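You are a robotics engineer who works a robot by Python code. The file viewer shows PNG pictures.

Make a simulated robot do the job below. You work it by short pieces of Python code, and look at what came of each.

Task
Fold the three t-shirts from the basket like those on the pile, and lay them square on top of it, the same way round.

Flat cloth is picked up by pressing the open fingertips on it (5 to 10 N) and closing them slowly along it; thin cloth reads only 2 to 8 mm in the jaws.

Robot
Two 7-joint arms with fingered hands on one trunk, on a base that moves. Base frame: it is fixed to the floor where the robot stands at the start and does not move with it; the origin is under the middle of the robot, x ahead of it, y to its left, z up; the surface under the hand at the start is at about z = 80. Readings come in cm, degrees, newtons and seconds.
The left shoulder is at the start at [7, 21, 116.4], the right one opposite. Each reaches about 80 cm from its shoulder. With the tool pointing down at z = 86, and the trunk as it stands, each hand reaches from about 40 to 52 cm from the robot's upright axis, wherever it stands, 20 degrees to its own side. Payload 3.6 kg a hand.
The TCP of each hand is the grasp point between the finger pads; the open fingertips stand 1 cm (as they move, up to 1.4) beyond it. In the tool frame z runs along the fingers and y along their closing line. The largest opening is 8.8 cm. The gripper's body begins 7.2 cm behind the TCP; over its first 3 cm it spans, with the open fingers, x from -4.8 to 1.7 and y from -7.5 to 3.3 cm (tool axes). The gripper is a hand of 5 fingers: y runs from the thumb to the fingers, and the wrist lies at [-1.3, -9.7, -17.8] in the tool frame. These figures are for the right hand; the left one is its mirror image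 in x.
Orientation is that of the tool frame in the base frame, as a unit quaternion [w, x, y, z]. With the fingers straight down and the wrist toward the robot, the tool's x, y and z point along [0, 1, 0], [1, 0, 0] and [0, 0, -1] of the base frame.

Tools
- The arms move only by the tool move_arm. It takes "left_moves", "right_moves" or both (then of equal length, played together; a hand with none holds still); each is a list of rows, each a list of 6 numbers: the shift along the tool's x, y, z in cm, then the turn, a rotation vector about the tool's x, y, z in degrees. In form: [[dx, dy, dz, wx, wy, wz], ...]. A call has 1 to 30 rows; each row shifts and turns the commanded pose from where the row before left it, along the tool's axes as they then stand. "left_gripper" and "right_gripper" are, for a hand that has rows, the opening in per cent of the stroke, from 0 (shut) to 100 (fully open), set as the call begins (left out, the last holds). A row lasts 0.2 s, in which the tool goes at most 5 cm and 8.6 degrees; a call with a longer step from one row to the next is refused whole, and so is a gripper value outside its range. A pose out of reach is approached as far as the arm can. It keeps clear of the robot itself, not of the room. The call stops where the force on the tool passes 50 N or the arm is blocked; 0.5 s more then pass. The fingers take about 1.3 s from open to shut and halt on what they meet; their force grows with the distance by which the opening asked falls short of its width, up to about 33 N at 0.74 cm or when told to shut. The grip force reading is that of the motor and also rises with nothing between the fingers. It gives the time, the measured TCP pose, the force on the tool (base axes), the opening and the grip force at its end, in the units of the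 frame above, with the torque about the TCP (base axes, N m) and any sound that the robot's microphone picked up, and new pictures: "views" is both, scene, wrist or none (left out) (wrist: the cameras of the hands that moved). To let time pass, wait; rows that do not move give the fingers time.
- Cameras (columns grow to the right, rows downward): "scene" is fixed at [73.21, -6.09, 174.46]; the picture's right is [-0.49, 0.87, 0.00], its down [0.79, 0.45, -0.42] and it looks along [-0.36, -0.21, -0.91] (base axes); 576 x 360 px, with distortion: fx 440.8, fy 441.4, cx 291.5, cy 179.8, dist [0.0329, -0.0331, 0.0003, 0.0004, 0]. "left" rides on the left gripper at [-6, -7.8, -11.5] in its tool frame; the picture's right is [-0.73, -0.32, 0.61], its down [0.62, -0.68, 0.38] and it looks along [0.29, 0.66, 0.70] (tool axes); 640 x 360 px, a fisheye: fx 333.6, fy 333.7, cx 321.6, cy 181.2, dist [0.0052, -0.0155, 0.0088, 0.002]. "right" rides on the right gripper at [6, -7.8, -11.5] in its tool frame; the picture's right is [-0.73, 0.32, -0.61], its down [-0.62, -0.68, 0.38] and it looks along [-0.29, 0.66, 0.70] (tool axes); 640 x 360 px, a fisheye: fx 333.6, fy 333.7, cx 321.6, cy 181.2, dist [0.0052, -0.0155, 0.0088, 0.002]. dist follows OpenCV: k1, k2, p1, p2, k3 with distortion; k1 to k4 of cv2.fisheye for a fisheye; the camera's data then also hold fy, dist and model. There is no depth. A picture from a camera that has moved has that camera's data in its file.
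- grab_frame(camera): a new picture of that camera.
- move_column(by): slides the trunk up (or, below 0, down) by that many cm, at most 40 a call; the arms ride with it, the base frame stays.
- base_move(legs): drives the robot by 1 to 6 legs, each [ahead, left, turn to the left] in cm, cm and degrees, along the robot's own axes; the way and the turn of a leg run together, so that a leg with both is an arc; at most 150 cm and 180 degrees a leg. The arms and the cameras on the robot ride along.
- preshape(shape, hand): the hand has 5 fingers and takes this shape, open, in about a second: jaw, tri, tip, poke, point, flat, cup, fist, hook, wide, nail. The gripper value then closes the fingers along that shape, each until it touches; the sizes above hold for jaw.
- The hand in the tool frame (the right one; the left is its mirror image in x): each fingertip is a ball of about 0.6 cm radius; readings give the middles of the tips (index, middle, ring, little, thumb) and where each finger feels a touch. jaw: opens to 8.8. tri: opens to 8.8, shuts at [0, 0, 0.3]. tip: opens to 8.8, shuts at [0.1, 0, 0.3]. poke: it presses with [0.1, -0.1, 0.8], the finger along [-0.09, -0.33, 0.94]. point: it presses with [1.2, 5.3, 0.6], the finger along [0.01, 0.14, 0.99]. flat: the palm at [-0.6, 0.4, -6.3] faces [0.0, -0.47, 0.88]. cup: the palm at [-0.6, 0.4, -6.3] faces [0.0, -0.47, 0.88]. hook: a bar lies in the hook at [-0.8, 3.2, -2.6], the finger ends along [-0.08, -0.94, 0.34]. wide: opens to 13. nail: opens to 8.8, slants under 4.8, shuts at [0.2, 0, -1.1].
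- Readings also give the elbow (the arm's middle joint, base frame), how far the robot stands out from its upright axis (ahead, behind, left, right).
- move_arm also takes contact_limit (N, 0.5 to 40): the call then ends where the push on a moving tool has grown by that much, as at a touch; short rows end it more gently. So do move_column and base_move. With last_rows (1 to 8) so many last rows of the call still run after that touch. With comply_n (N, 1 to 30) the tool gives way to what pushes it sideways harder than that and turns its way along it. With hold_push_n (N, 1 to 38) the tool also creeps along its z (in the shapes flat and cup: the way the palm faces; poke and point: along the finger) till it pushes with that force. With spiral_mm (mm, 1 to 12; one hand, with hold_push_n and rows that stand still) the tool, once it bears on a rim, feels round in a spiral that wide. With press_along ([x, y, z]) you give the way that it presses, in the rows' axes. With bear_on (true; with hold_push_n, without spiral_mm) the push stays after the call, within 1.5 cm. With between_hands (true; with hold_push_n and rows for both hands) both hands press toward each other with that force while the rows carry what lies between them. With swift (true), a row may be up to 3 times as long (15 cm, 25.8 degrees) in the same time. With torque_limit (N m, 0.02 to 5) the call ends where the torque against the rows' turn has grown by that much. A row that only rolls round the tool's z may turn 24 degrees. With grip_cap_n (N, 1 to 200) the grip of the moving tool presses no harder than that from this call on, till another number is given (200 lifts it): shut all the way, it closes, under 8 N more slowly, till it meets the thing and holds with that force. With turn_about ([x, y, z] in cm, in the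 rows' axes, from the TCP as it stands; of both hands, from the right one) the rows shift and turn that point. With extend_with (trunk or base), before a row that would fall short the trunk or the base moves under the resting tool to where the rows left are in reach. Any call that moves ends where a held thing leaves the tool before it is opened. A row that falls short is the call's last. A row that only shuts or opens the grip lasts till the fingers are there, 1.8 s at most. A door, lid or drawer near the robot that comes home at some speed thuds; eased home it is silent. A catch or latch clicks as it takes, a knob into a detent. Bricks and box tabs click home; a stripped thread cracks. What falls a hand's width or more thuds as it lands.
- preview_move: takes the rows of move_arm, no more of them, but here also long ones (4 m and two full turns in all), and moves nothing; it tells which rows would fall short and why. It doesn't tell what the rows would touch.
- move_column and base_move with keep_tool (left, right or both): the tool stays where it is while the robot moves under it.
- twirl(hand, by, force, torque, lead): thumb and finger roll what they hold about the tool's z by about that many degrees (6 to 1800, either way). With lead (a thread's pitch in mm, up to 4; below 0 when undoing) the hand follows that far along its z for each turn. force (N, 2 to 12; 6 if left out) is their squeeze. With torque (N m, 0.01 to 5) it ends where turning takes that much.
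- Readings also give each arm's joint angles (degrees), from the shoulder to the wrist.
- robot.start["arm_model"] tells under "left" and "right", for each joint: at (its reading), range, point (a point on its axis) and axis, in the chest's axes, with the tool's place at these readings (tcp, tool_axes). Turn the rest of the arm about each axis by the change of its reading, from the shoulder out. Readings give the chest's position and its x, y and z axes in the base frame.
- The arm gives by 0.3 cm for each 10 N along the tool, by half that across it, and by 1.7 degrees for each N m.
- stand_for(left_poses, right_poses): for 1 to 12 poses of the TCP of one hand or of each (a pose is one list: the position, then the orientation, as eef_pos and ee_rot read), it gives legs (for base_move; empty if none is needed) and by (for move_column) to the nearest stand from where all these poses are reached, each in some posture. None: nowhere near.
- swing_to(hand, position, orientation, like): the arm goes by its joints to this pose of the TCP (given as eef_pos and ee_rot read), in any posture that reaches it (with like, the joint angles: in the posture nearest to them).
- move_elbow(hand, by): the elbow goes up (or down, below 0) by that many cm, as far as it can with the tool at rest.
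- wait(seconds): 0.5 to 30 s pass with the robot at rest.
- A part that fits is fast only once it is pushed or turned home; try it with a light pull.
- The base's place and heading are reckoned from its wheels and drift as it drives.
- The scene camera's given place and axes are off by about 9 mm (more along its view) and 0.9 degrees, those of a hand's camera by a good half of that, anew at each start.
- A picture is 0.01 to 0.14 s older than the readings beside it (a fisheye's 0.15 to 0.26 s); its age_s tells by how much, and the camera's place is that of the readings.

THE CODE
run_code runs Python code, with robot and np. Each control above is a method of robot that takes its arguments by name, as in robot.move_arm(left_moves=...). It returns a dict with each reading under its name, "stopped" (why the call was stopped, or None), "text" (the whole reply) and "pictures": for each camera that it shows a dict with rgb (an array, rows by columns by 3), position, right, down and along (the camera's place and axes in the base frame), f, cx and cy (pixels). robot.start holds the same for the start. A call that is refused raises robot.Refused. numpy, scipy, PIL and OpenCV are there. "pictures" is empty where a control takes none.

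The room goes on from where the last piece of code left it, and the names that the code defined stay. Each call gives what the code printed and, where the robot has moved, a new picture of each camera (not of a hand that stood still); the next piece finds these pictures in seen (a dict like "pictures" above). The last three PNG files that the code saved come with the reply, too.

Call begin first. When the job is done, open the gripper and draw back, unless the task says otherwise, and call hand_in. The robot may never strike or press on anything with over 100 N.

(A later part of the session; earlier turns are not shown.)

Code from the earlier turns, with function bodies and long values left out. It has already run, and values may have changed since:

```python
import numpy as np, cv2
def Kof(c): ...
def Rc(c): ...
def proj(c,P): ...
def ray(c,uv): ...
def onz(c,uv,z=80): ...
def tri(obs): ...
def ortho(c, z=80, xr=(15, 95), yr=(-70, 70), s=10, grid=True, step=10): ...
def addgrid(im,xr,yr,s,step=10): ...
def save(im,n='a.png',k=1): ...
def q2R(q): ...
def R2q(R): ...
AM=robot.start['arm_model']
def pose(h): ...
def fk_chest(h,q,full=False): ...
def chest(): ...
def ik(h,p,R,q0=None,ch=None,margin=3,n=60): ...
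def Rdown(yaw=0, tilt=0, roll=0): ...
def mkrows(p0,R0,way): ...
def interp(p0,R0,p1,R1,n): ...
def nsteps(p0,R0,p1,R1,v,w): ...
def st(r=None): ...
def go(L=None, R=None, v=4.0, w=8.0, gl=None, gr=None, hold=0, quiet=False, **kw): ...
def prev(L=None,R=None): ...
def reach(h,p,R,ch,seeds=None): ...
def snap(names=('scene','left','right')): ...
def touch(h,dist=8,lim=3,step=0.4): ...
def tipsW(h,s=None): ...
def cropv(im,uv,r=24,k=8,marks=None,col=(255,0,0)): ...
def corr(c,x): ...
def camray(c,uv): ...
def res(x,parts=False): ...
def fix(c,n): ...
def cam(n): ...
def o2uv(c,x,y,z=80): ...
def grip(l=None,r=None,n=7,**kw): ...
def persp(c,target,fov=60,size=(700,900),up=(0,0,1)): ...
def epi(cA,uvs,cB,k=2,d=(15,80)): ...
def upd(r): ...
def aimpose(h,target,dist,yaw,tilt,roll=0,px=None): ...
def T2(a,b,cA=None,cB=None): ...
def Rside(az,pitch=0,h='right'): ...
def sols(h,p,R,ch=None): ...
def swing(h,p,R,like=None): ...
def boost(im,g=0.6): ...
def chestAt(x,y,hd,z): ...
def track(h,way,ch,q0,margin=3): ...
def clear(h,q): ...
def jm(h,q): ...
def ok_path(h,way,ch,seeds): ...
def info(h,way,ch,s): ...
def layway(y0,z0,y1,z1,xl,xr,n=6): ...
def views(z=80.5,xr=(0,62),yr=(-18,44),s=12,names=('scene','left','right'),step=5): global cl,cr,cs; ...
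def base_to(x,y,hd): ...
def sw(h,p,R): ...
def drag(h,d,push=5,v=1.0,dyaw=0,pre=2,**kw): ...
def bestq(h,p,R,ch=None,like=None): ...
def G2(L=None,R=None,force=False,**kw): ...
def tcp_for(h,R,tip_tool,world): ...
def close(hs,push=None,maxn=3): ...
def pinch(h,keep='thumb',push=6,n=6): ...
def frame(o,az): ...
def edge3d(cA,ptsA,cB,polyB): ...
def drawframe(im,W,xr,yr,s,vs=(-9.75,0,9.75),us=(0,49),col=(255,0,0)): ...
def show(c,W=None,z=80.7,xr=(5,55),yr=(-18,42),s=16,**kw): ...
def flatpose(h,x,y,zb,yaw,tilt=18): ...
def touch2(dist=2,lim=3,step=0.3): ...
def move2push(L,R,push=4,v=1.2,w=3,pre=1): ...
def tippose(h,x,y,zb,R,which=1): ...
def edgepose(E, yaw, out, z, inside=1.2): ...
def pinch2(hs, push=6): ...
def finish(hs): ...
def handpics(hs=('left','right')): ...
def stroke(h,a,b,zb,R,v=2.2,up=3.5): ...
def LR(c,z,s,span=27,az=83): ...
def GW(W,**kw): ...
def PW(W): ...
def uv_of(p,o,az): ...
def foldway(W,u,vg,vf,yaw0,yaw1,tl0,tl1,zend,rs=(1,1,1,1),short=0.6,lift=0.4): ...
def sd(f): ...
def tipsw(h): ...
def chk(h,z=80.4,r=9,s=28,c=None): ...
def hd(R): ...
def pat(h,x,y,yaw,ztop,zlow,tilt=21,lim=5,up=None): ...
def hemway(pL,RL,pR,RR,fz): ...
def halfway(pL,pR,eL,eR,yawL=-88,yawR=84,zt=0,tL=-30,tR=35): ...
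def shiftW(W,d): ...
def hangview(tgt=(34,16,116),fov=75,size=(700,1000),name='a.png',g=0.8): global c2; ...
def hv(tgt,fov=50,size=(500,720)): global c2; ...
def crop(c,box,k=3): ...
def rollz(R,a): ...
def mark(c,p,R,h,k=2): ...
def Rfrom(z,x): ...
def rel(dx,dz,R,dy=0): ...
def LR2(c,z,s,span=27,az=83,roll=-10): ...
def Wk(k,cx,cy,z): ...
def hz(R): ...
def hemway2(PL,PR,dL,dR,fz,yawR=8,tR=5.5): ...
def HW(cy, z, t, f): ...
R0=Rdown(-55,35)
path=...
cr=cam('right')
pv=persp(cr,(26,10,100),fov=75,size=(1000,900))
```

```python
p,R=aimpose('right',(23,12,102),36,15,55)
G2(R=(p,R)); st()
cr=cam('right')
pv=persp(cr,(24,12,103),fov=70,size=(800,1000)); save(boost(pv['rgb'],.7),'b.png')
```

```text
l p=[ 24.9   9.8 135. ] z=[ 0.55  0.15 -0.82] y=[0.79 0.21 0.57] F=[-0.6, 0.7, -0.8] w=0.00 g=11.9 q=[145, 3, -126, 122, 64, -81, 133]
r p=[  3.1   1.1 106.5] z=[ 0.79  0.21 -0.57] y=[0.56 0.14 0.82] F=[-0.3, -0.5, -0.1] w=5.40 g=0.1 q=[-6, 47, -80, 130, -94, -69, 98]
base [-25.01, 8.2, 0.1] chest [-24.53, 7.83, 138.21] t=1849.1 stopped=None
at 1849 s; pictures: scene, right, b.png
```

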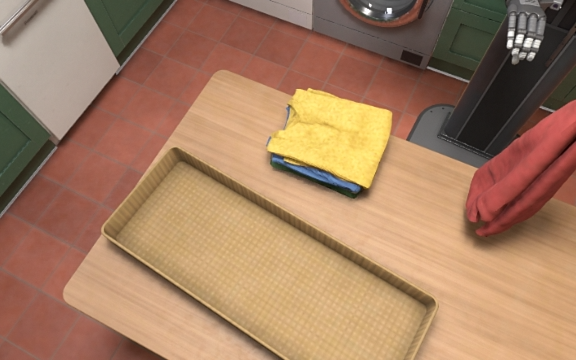

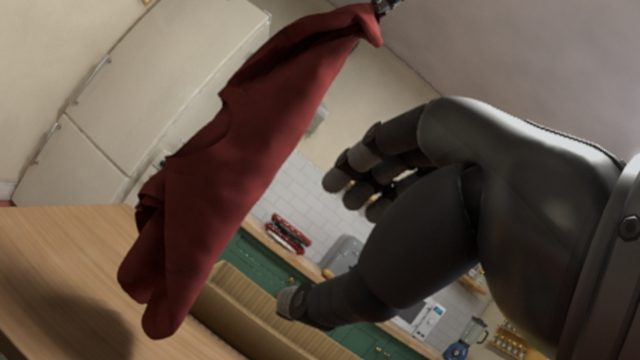

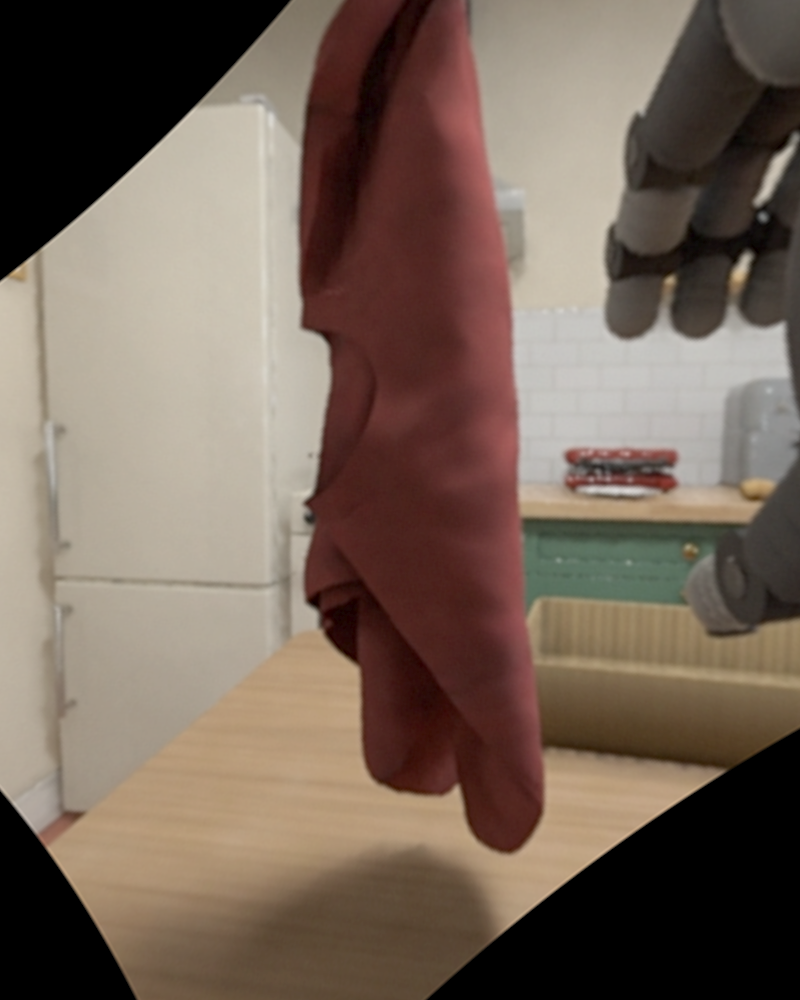

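```python
R1=Rdown(15,35)
path=[(np.array([24,8,132.]),R1),(np.array([28,12,127.]),R1),(np.array([35,19,119.]),R1),(np.array([40,24,113.]),R1),(np.array([44,28,108.]),R1)]
print(prev(L=path).split('\n')[0])
```

```text
every row is in reach
at 1850 s; pictures: scene
```

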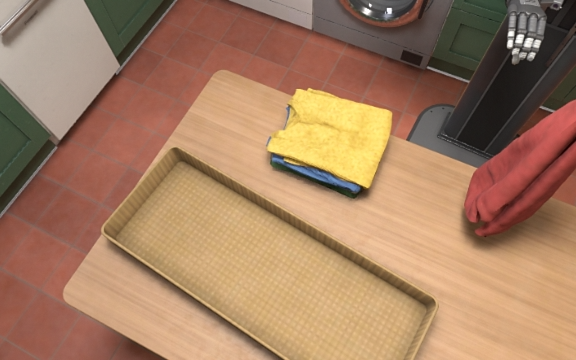

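```python
G2(L=path,v=2.5); st()
r=upd(robot.move_column(by=-6,keep_tool='both'))
p,R=aimpose('right',(26,14,82),30,20,20)
print(p,prev(R=[(p,R)]).split('\n')[0])
G2(R=(p,R)); st()
cr=cam('right')
save(show(cr,None,81,xr=(5,50),yr=(-5,40),s=20),'a.png')
pv=persp(cr,(29,18,86),fov=70,size=(900,800)); save(boost(pv['rgb'],.7),'b.png')
```

```text
l p=[ 44.1  28.  107.9] z=[ 0.55  0.15 -0.82] y=[0.79 0.21 0.57] F=[-1.5, -0.5, -0.2] w=0.00 g=12.2 q=[87, 28, -126, 82, 4, -62, 124]
r p=[  3.2   1.1 106.5] z=[ 0.79  0.21 -0.57] y=[0.55 0.15 0.82] F=[0.1, 0.4, 0.2] w=5.40 g=0.0 q=[-6, 47, -80, 130, -94, -69, 98]
base [-25.01, 8.2, 0.1] chest [-24.4, 7.94, 138.2] t=1855.0 stopped=None
[17.48819907  5.09393007 94.35583057] every row is in reach
l p=[ 44.  28. 108.] z=[ 0.55  0.15 -0.82] y=[0.79 0.21 0.57] F=[0.1, 0.6, -0.3] w=0.00 g=12.2 q=[94, 32, -124, 90, 10, -64, 118]
r p=[17.4  5.2 94.4] z=[ 0.32  0.11 -0.94] y=[0.89 0.32 0.34] F=[-0.2, -0.8, -0.8] w=5.40 g=0.1 q=[21, 35, -68, 121, -17, -62, 63]
base [-25.01, 8.2, 0.1] chest [-24.42, 7.87, 132.41] t=1858.5 stopped=None
at 1859 s; pictures: scene, right, left, a.png, b.png
```

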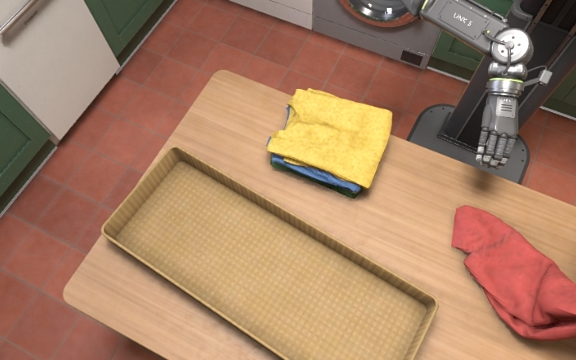

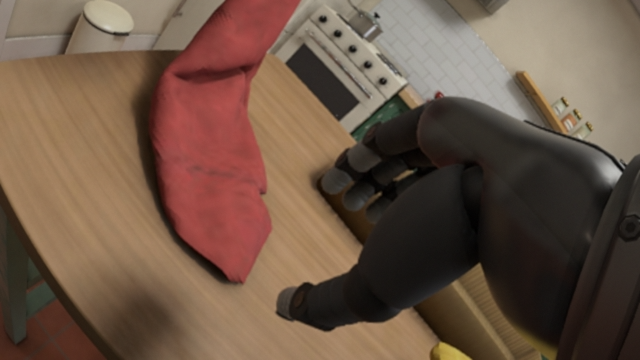

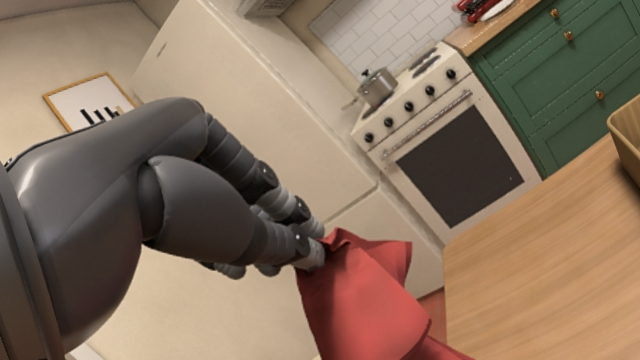

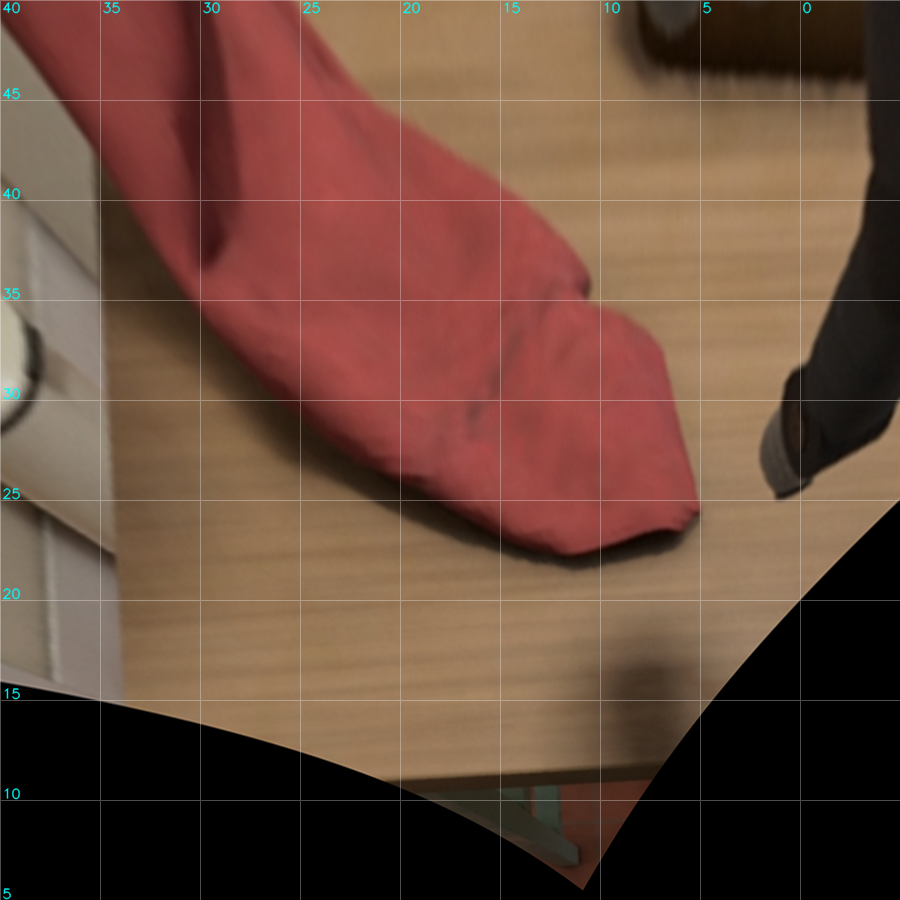

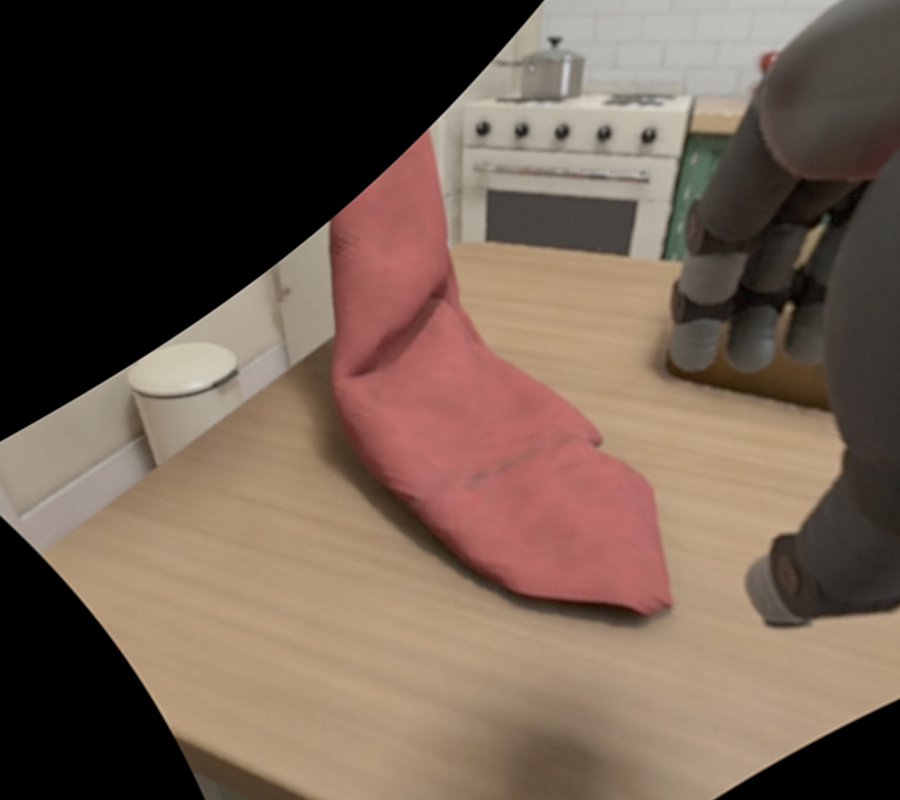

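```python
r=upd(robot.base_move(legs=[[0,14,0]],keep_tool='both')); st()
for yaw,tl in ((-15,50),(-10,55),(0,55),(-5,45)):
    p,R=aimpose('right',(28,22,85),33,yaw,tl)
    print(yaw,tl,np.round(p,1),prev(R=[(p,R)]).split('\n')[0][:150])
```

```text
l p=[ 44.2  27.9 108. ] z=[ 0.55  0.15 -0.82] y=[0.79 0.21 0.57] F=[0.2, 0.5, -0.7] w=0.00 g=12.0 q=[88, 12, -118, 78, 16, -73, 115]
r p=[17.5  5.2 94.4] z=[ 0.32  0.11 -0.94] y=[0.89 0.31 0.34] F=[0.7, 0.6, -0.2] w=5.40 g=0.0 q=[15, 60, -60, 125, -14, -42, 72]
base [-24.56, 22.08, 0.3] chest [-24.37, 21.84, 132.95] t=1862.5 stopped=None
-15 50 [ 8.6 21.6 90.8] every row is in reach
-10 55 [ 8.2 20.  89.2] every row is in reach
0 55 [ 8.9 16.6 89.2] every row is in reach
-5 45 [ 9.5 18.2 92.4] every row is in reach
at 1863 s; pictures: scene
```

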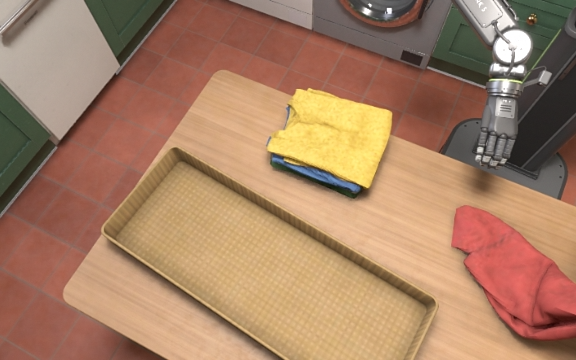

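```python
p,R=aimpose('right',(28,22,85),33,-15,50)
G2(R=[((12,14,95),Rdown(0,38)),(p,R)]); st()
cr=cam('right'); print(cr['position'])
pv=persp(cr,(29,21,85),fov=45,size=(1100,700)); save(boost(pv['rgb'],.6),'b.png')
```

```text
l p=[ 44.2  27.9 107.8] z=[ 0.55  0.14 -0.82] y=[0.8  0.21 0.57] F=[0.7, 0.1, 0.6] w=0.00 g=11.7 q=[88, 12, -118, 78, 16, -73, 115]
r p=[ 8.5 21.8 90.7] z=[ 0.74 -0.2  -0.64] y=[ 0.62 -0.17  0.76] F=[-0.2, -0.4, 1.1] w=5.40 g=0.0 q=[-17, 4, -57, 92, -102, -74, 100]
base [-24.56, 22.08, 0.3] chest [-24.57, 22.08, 132.92] t=1864.5 stopped=None
[-3.18085779 30.77660597 91.75769878]
at 1865 s; pictures: scene, right, b.png
```

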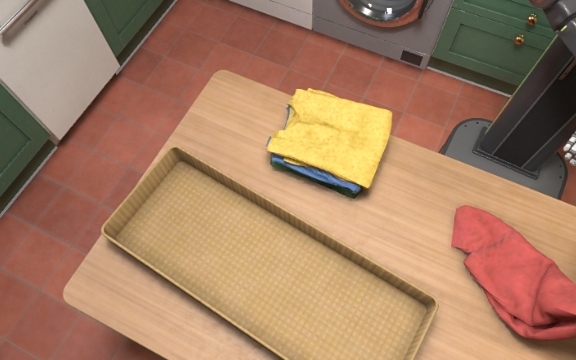

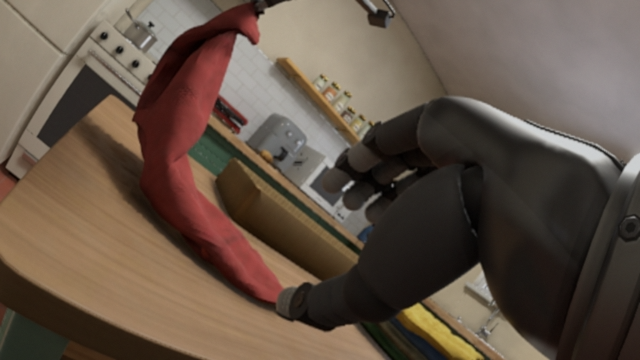

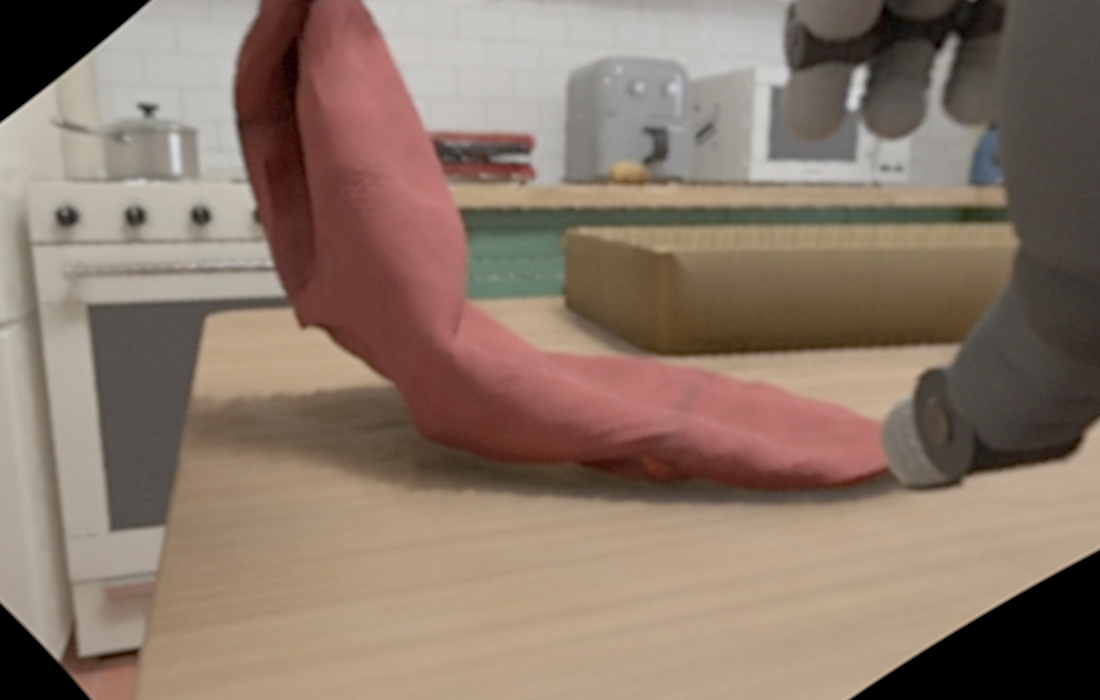

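```python
r=upd(robot.base_move(legs=[[5,0,0]],keep_tool='left'))
Rr=Rdown(10,10)
G2(R=[((18,19,92),Rdown(0,30)),((26.5,18,88),Rr)],gr=0); st()
touch('right',dist=5.8,lim=2,step=0.4); st()
cr=cam('right'); save(boost(cr['rgb'],.7),'b.png',2)
```

```text
l p=[ 44.1  27.8 107.9] z=[ 0.55  0.14 -0.82] y=[0.79 0.21 0.57] F=[0.3, 0.0, -0.1] w=0.00 g=12.2 q=[95, 12, -126, 92, 20, -81, 124]
r p=[26.8 17.8 88. ] z=[ 0.17  0.03 -0.99] y=[0.97 0.18 0.17] F=[0.1, 1.1, -0.1] w=0.00 g=0.1 q=[7, 16, -43, 104, -12, -59, 41]
base [-19.36, 21.84, 0.1] chest [-19.4, 21.99, 132.59] t=1868.5 stopped=None
l p=[ 44.2  27.8 107.9] z=[ 0.55  0.14 -0.82] y=[0.79 0.21 0.57] F=[0.4, 0.2, -0.8] w=0.00 g=12.2 q=[95, 12, -126, 92, 20, -81, 124]
r p=[26.4 17.8 82.3] z=[ 0.17  0.03 -0.99] y=[0.97 0.17 0.17] F=[0.2, -0.8, 0.5] w=0.00 g=11.7 q=[5, 14, -43, 93, -17, -49, 44]
base [-19.36, 21.84, 0.1] chest [-19.41, 21.99, 132.59] t=1871.9 stopped=None
at 1872 s; pictures: scene, right, b.png
```

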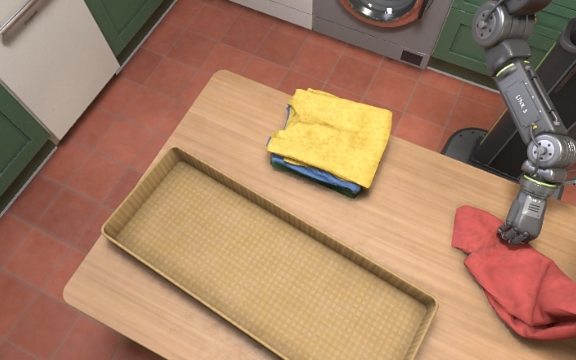

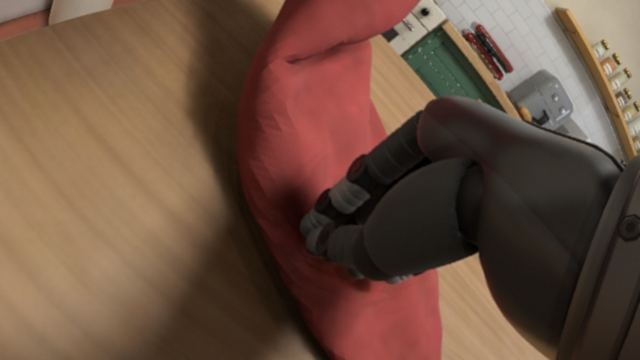

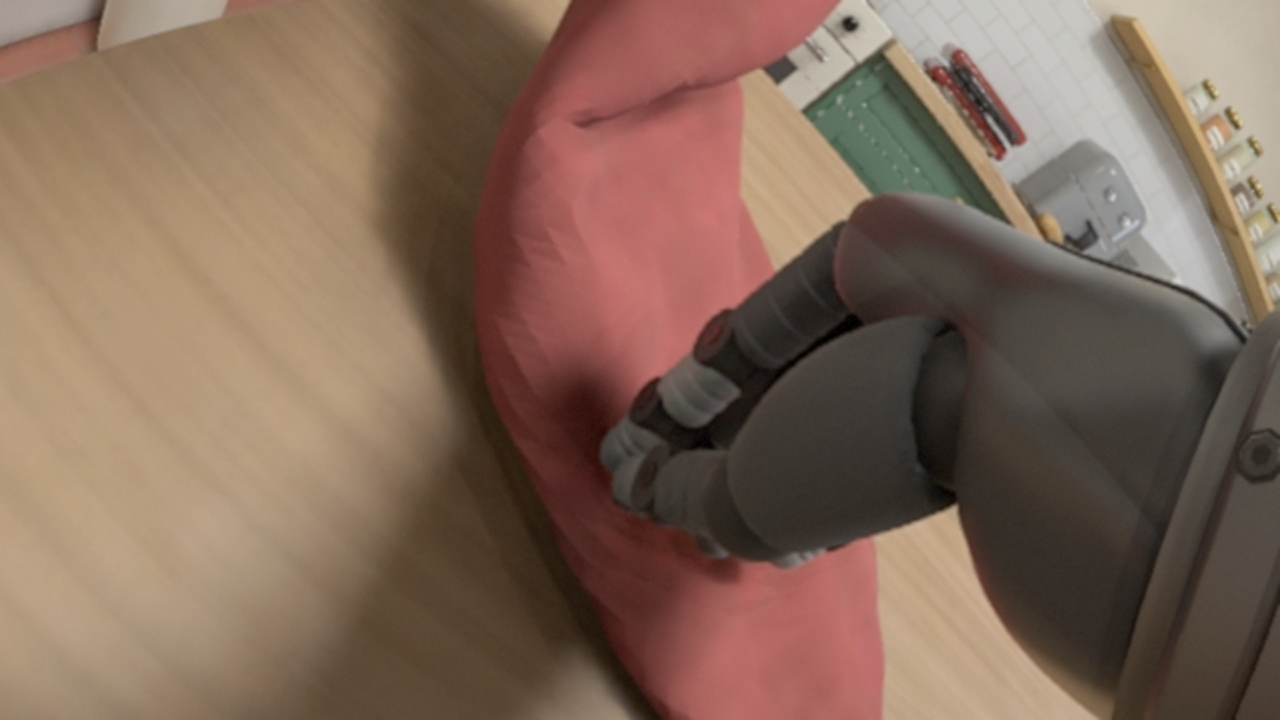

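```python
G2(L=[((44.2,27.8,107.5),R1),((50,24,107),R1)],R=[((26.6,17.7,81.9),Rr),((32.6,14.2,81.9),Rr)],v=1.0,contact_limit=6); st()
cr=cam('right'); save(boost(cr['rgb'],.7),'b.png',2)
```

```text
l p=[ 49.9  23.9 107. ] z=[ 0.55  0.14 -0.82] y=[0.79 0.21 0.57] F=[-0.7, -0.7, -0.4] w=0.00 g=11.7 q=[90, 2, -123, 70, 22, -71, 118]
r p=[32.9 14.5 82.2] z=[ 0.17  0.03 -0.98] y=[0.97 0.17 0.17] F=[0.7, 0.3, -0.3] w=0.00 g=12.2 q=[14, 16, -42, 82, -8, -44, 42]
base [-19.36, 21.84, 0.1] chest [-19.37, 21.95, 132.54] t=1876.4 stopped=None
at 1876 s; pictures: scene, right, left, b.png
```

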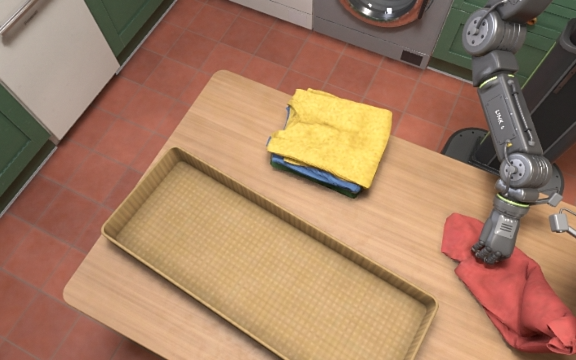

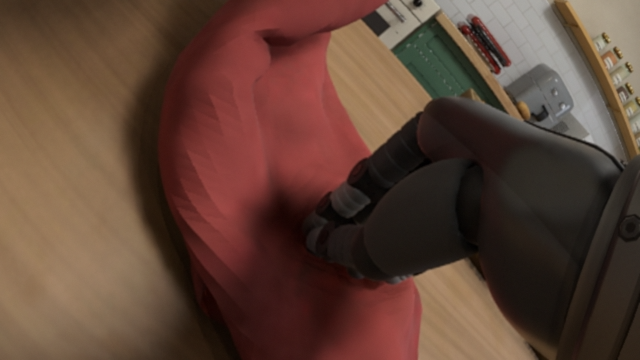

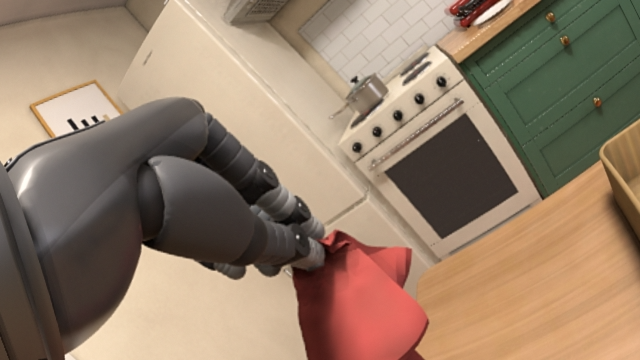

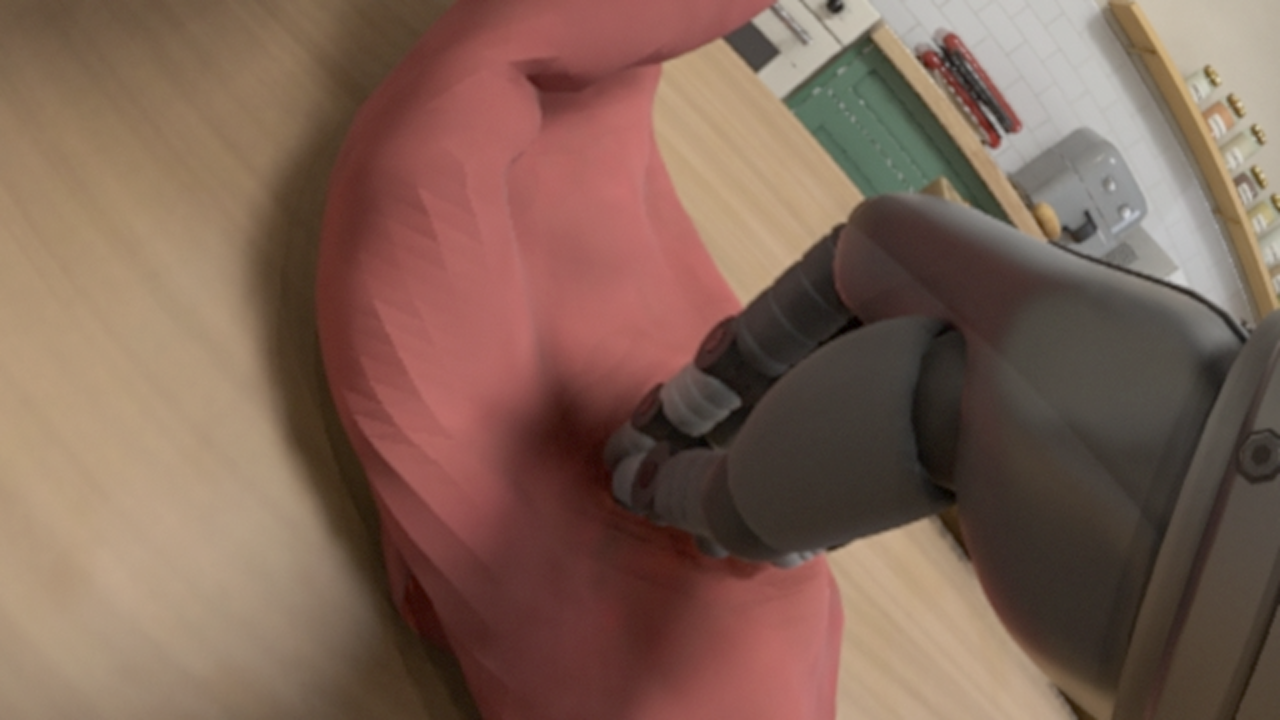

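```python
p,R=aimpose('right',(30,18,82),28,15,15)
G2(R=[((32,14.5,88),Rr),(p,R)]); st()
cr=cam('right')
save(show(cr,None,81.5,xr=(10,55),yr=(-5,40),s=20),'a.png')
pv=persp(cr,(30,18,83),fov=60,size=(900,800)); save(boost(pv['rgb'],.7),'b.png')
```

```text
l p=[ 49.8  23.9 107. ] z=[ 0.55  0.14 -0.82] y=[0.79 0.21 0.57] F=[0.3, -1.7, 0.2] w=0.00 g=11.4 q=[90, 2, -123, 70, 22, -71, 118]
r p=[22.8 10.5 93.7] z=[ 0.25  0.07 -0.97] y=[0.93 0.25 0.26] F=[-0.1, -0.3, -0.1] w=0.00 g=12.3 q=[-1, 35, -38, 124, -4, -56, 40]
base [-19.36, 21.84, 0.1] chest [-19.41, 22.03, 132.72] t=1878.9 stopped=None
at 1879 s; pictures: scene, right, a.png, b.png
```

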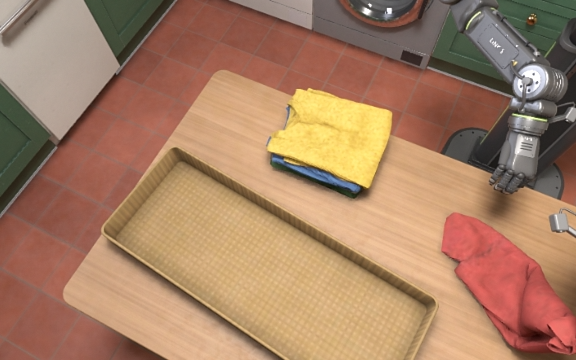

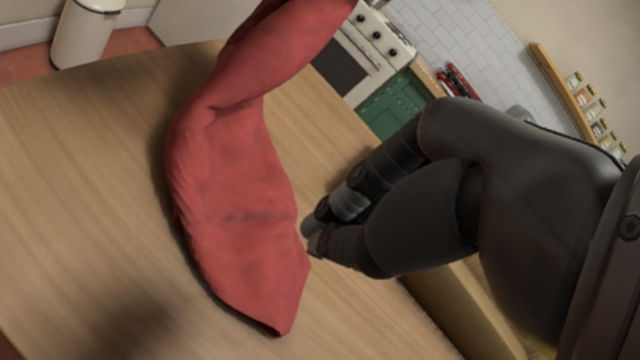

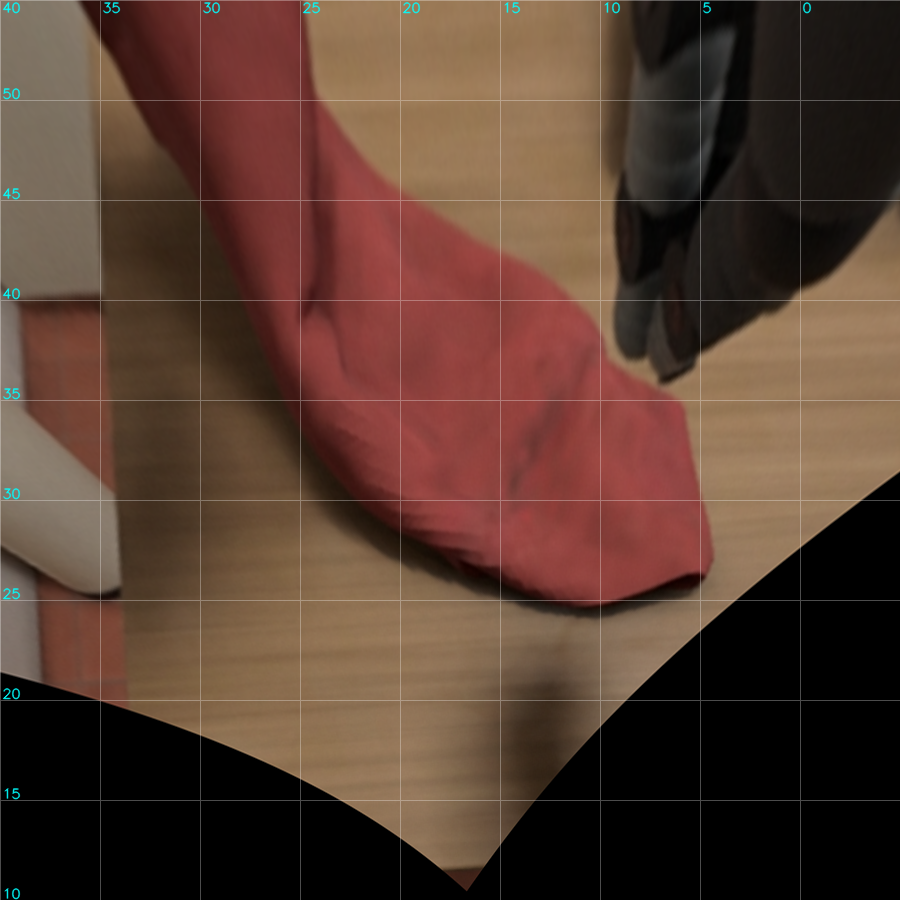

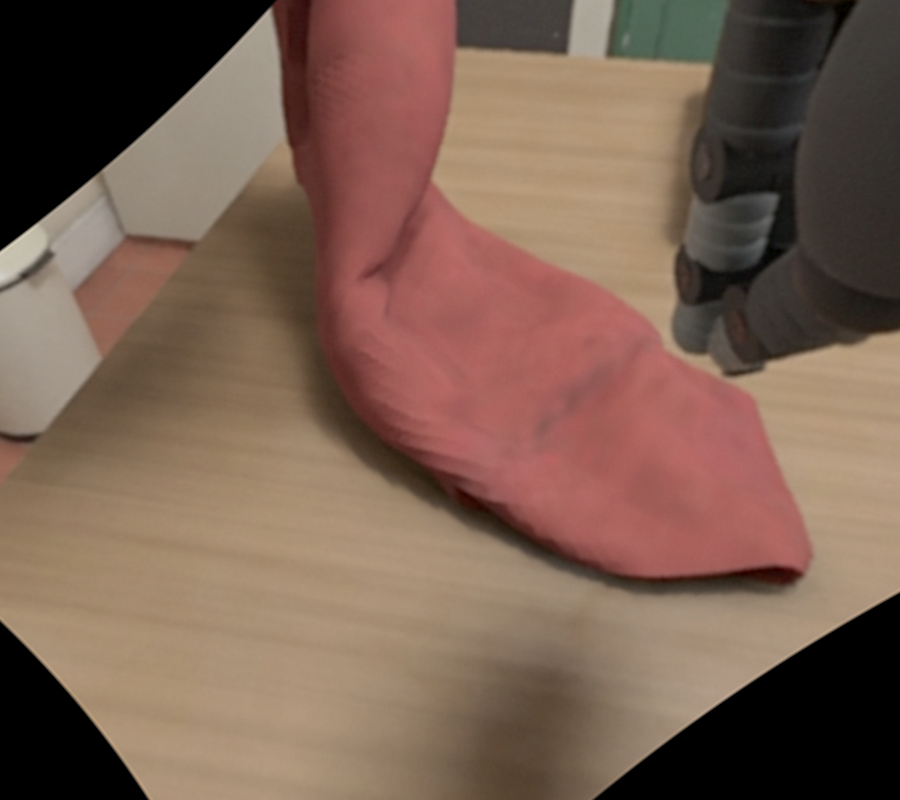

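```python
sw('right',(12,-8,104),Rdown(20,30))
r=upd(robot.move_column(by=5,keep_tool='left'))
G2(L=[((43,20,118),R1),((35,16,128),R1),((32,14,136),R1)],v=3); st()
r=upd(robot.base_move(legs=[[-10,-14,0]],keep_tool='left')); st()
for az,pi in ((-20,20),(0,20),(15,20),(0,35),(15,35),(0,5)):
    R=Rside(az,pi,'left')
    print(az,pi,prev(L=[(np.array([30,13,136.]),R)]).split('\n')[0][:150])
```

```text
l p=[ 32.   13.9 136. ] z=[ 0.56  0.15 -0.82] y=[0.79 0.21 0.58] F=[0.2, 0.7, -0.2] w=0.00 g=11.6 q=[142, -11, -121, 101, 72, -81, 125]
r p=[ 11.9  -8.  109. ] z=[ 0.47  0.17 -0.87] y=[0.82 0.29 0.5 ] F=[-0.1, 0.3, 0.5] w=0.00 g=11.7 q=[-2, 108, -67, 141, 105, 47, -39]
base [-19.36, 21.84, 0.1] chest [-19.46, 21.82, 137.51] t=1889.2 stopped=None
l p=[ 32.   14.  136.1] z=[ 0.56  0.15 -0.82] y=[0.79 0.21 0.58] F=[-0.3, 1.2, -0.8] w=0.00 g=11.7 q=[139, 8, -136, 104, 57, -67, 120]
r p=[  2.  -21.9 109. ] z=[ 0.47  0.17 -0.86] y=[0.81 0.29 0.5 ] F=[0.0, 0.4, 0.2] w=0.00 g=12.2 q=[-2, 108, -67, 141, 105, 47, -39]
base [-29.52, 8.21, 0.0] chest [-29.28, 8.0, 137.47] t=1894.3 stopped=None
-20 20 left hand would fall short: row 1 (row 1: joint 6, 7 at its end (1 is at the shoulder); short by 0.8 cm and 26.0 degrees; another posture of the arm r
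0 20 left hand would fall short: row 1 (row 1: joint 6, 7 at its end (1 is at the shoulder); short by 1.0 cm and 40.0 degrees; another posture of the arm r
15 20 left hand would fall short: row 1 (row 1: joint 6, 7 at its end (1 is at the shoulder); short by 1.1 cm and 47.0 degrees; no clear posture reaches the
0 35 left hand would fall short: row 1 (row 1: joint 6, 7 at its end (1 is at the shoulder); short by 0.7 cm and 22.0 degrees; another posture of the arm r
15 35 left hand would fall short: row 1 (row 1: the arm would meet the robot's body; short by 0.7 cm and 28.0 degrees; no clear posture reaches the last pos
0 5 left hand would fall short: row 1 (row 1: joint 6, 7 at its end (1 is at the shoulder); short by 1.3 cm and 52.0 degrees; the last pose is in reach wi
at 1895 s; pictures: scene, right, left
```

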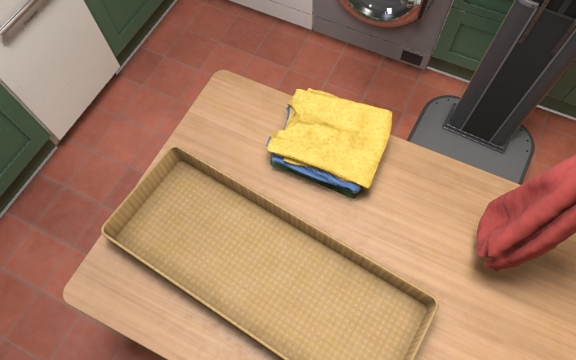

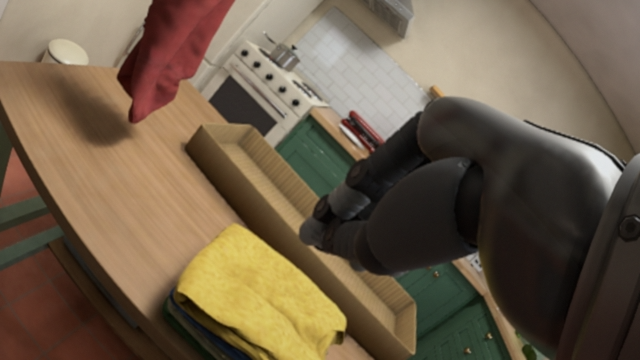

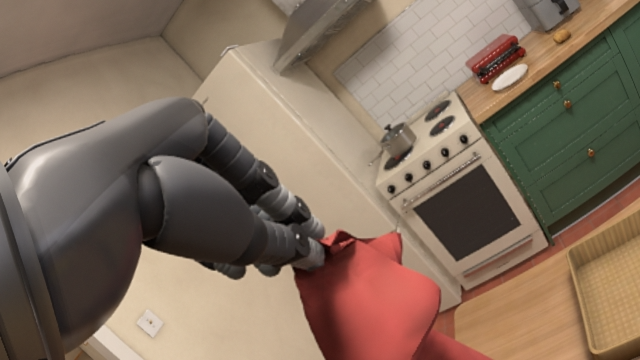

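```python
from scipy.spatial.transform import Rotation as Ro
def effyaw(R):
    z=R[:,2]; d=np.array([0,0,-1.]); ax=np.cross(z,d); s=np.linalg.norm(ax)
    Q=Ro.from_rotvec(ax/(s+1e-9)*np.arctan2(s,z@d)).as_matrix(); y=Q@R[:,1]
    return np.degrees(np.arctan2(y[1],y[0]))
def Reff(psi,az,lean):
    # effective yaw psi, tool z leaning toward azimuth az by lean from straight down
    ax=np.array([np.sin(np.radians(az)),-np.cos(np.radians(az)),0])
    return Ro.from_rotvec(ax*np.radians(lean)).as_matrix()@Rdown(psi,0)
print(Reff(15,15,35)-Rdown(15,35))
rg=np.array(AM['left']['range'])
for dz in (0,10):
  for psi in (70,90,110,-150,-170):
    out=[]
    for az in (-90,-60,-30,0,30):
        for lean in (40,60,80,100):
            R=Reff(psi,az,lean)
            q=bestq('left',np.array([30,13,136.+dz]),R)
            if q is not None:
                m=np.minimum(q-rg[:,0],rg[:,1]-q).min()
                out.append((round(m),az,lean,[int(v) for v in q]))
    out.sort(reverse=True); print(dz,psi,out[:3])
```

```text
[[0.00000000e+00 0.00000000e+00 1.11022302e-16]
 [0.00000000e+00 0.00000000e+00 2.77555756e-17]
 [2.72928384e-18 0.00000000e+00 1.11022302e-16]]
0 70 [(26, -90, 100, [77, 41, -63, 84, 121, -55, 113]), (18, -90, 80, [97, 39, -82, 81, 117, -62, 118]), (17, -60, 100, [48, 32, -36, 116, 33, -57, 155])]
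0 90 [(11, -90, 100, [80, 36, -64, 73, 128, -70, 121]), (9, -60, 60, [115, 33, -98, 94, 92, -68, 162]), (7, -30, 100, [30, -9, -23, 118, -26, -74, 137])]
0 110 [(23, -60, 60, [131, 25, -123, 85, -52, 58, -20]), (3, -30, 40, [140, 2, -137, 77, 125, -71, 169]), (3, -60, 100, [61, 38, -41, 106, 73, -59, 169])]
0 -150 [(37, -30, 100, [102, 50, -103, 107, -19, 7, -4]), (23, 0, 100, [112, 34, -106, 117, 33, -58, -57]), (23, -30, 80, [125, 41, -124, 100, -17, 20, 17])]
0 -170 [(20, -60, 100, [82, 40, -77, 75, -15, 61, -13]), (18, -30, 100, [125, 42, -128, 110, -25, -1, -1]), (16, -60, 80, [102, 37, -100, 71, -11, 65, 0])]
10 70 [(18, -90, 100, [89, 38, -62, 78, 122, -63, 120]), (12, -60, 100, [67, 33, -39, 113, 43, -64, 159]), (12, -60, 80, [101, 41, -73, 104, 67, -65, 160])]
10 90 [(8, -90, 100, [100, 34, -78, 65, 142, -72, 123]), (6, -60, 80, [105, 39, -75, 97, 84, -67, 165]), (3, -30, 40, [146, 3, -131, 73, 116, -78, 151])]
10 110 [(12, -60, 60, [140, 19, -127, 71, -38, 69, -29]), (3, -60, 100, [115, 46, -97, 99, 109, -34, 169]), (3, -60, 80, [111, 37, -82, 88, 104, -67, 169])]
10 -150 [(37, -30, 100, [121, 47, -110, 103, -17, 13, 6]), (24, -30, 80, [135, 38, -123, 92, -15, 31, 25]), (21, 0, 100, [119, 34, -96, 111, 51, -59, -72])]
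10 -170 [(19, -30, 100, [137, 40, -127, 105, -29, 9, 12]), (18, -30, 80, [141, 32, -129, 91, -25, 34, 22]), (18, -30, 60, [139, 21, -127, 71, -21, 62, 28])]
at 1895 s; pictures: none, as the robot has not moved
```

```python
path=[(np.array([31,13.5,136.]),Reff(35,-25,42)),(np.array([30,13,136.]),Reff(58,-50,54)),(np.array([30,13,136.]),Reff(80,-62,62))]
print(prev(L=path).split('\n')[0])
G2(L=path,w=5,v=2); st()
upd(robot.wait(seconds=1.5))
for yaw,tl in ((15,55),(25,55),(10,65)):
    p,R=aimpose('right',(27,13,100),36,yaw,tl)
    print(yaw,tl,np.round(p,1),prev(R=[(p,R)]).split('\n')[0][:150])
```

```text
every row is in reach
l p=[ 30.1  12.8 136. ] z=[ 0.41 -0.78 -0.47] y=[ 0.37  0.62 -0.69] F=[0.2, 0.1, -1.7] w=0.00 g=12.5 q=[120, 35, -107, 99, 90, -58, 160]
r p=[  2.  -21.9 109. ] z=[ 0.47  0.17 -0.86] y=[0.81 0.29 0.5 ] F=[-0.7, -0.2, -0.1] w=0.00 g=11.6 q=[-2, 108, -67, 141, 105, 47, -38]
base [-29.52, 8.21, 0.0] chest [-29.38, 7.99, 137.47] t=1903.9 stopped=None
15 55 [  7.1   2.1 104.5] every row is in reach
25 55 [  9.3  -1.2 104.5] every row is in reach
10 65 [  5.7   3.8 100.6] every row is in reach
at 1906 s; pictures: scene, left
```

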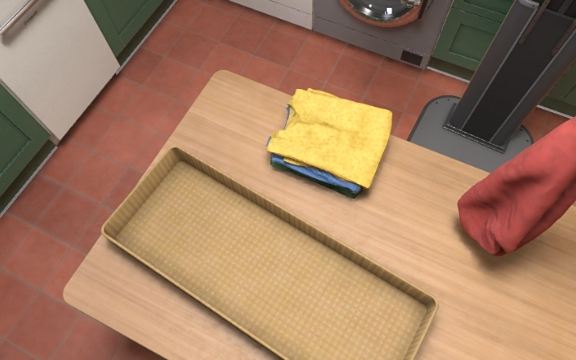

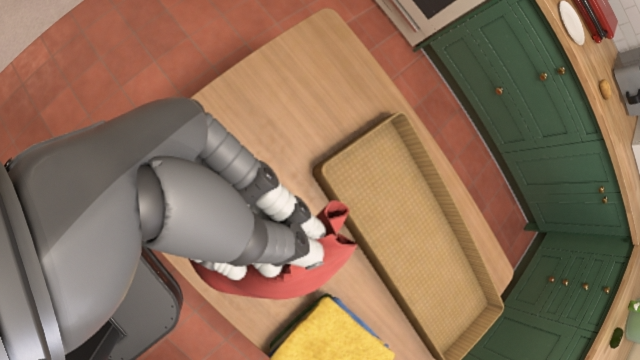

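```python
p,R=aimpose('right',(27,13,100),36,45,55)
print(np.round(p,1))
sw('right',np.array([12,-9,104.]),R); st()
c2=persp(cam('right'),(27,13,102),fov=70,size=(800,1000)); save(boost(c2['rgb'],.6),'a.png')
p,R=aimpose('right',(27,13,100),36,12,55)
G2(R=(p,R),gr=50); st()
c3=persp(cam('right'),(27,13,102),fov=70,size=(800,1000)); save(boost(c3['rgb'],.6),'b.png')
print(c2['position'],c3['position'])
```

```text
[ 15.2  -6.4 104.5]
l p=[ 29.9  12.9 136.1] z=[ 0.42 -0.78 -0.47] y=[ 0.37  0.62 -0.69] F=[0.2, -0.1, -0.5] w=0.00 g=12.6 q=[121, 36, -107, 100, 90, -58, 160]
r p=[ 12.   -9.  104.1] z=[ 0.58  0.58 -0.58] y=[0.41 0.41 0.82] F=[-0.5, -0.7, 0.3] w=0.00 g=12.1 q=[19, 69, -72, 110, 56, 38, -8]
base [-29.52, 8.21, 0.0] chest [-29.32, 7.89, 137.46] t=1909.7 stopped=None
l p=[ 30.   13.  135.9] z=[ 0.42 -0.78 -0.47] y=[ 0.37  0.62 -0.7 ] F=[0.9, -0.3, -0.3] w=0.00 g=12.3 q=[120, 35, -107, 99, 90, -58, 160]
r p=[  6.5   3.3 104.4] z=[ 0.8   0.17 -0.57] y=[0.56 0.12 0.82] F=[-0.3, 0.0, -0.2] w=4.37 g=0.1 q=[-4, 37, -67, 122, 96, 59, -84]
base [-29.52, 8.2, 0.0] chest [-29.42, 8.15, 137.67] t=1912.4 stopped=None
[ -1.83817921 -14.66912774 103.86687561] [ -8.10529957   6.1534927  104.03790873]
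at 1913 s; pictures: scene, right, a.png, b.png
```

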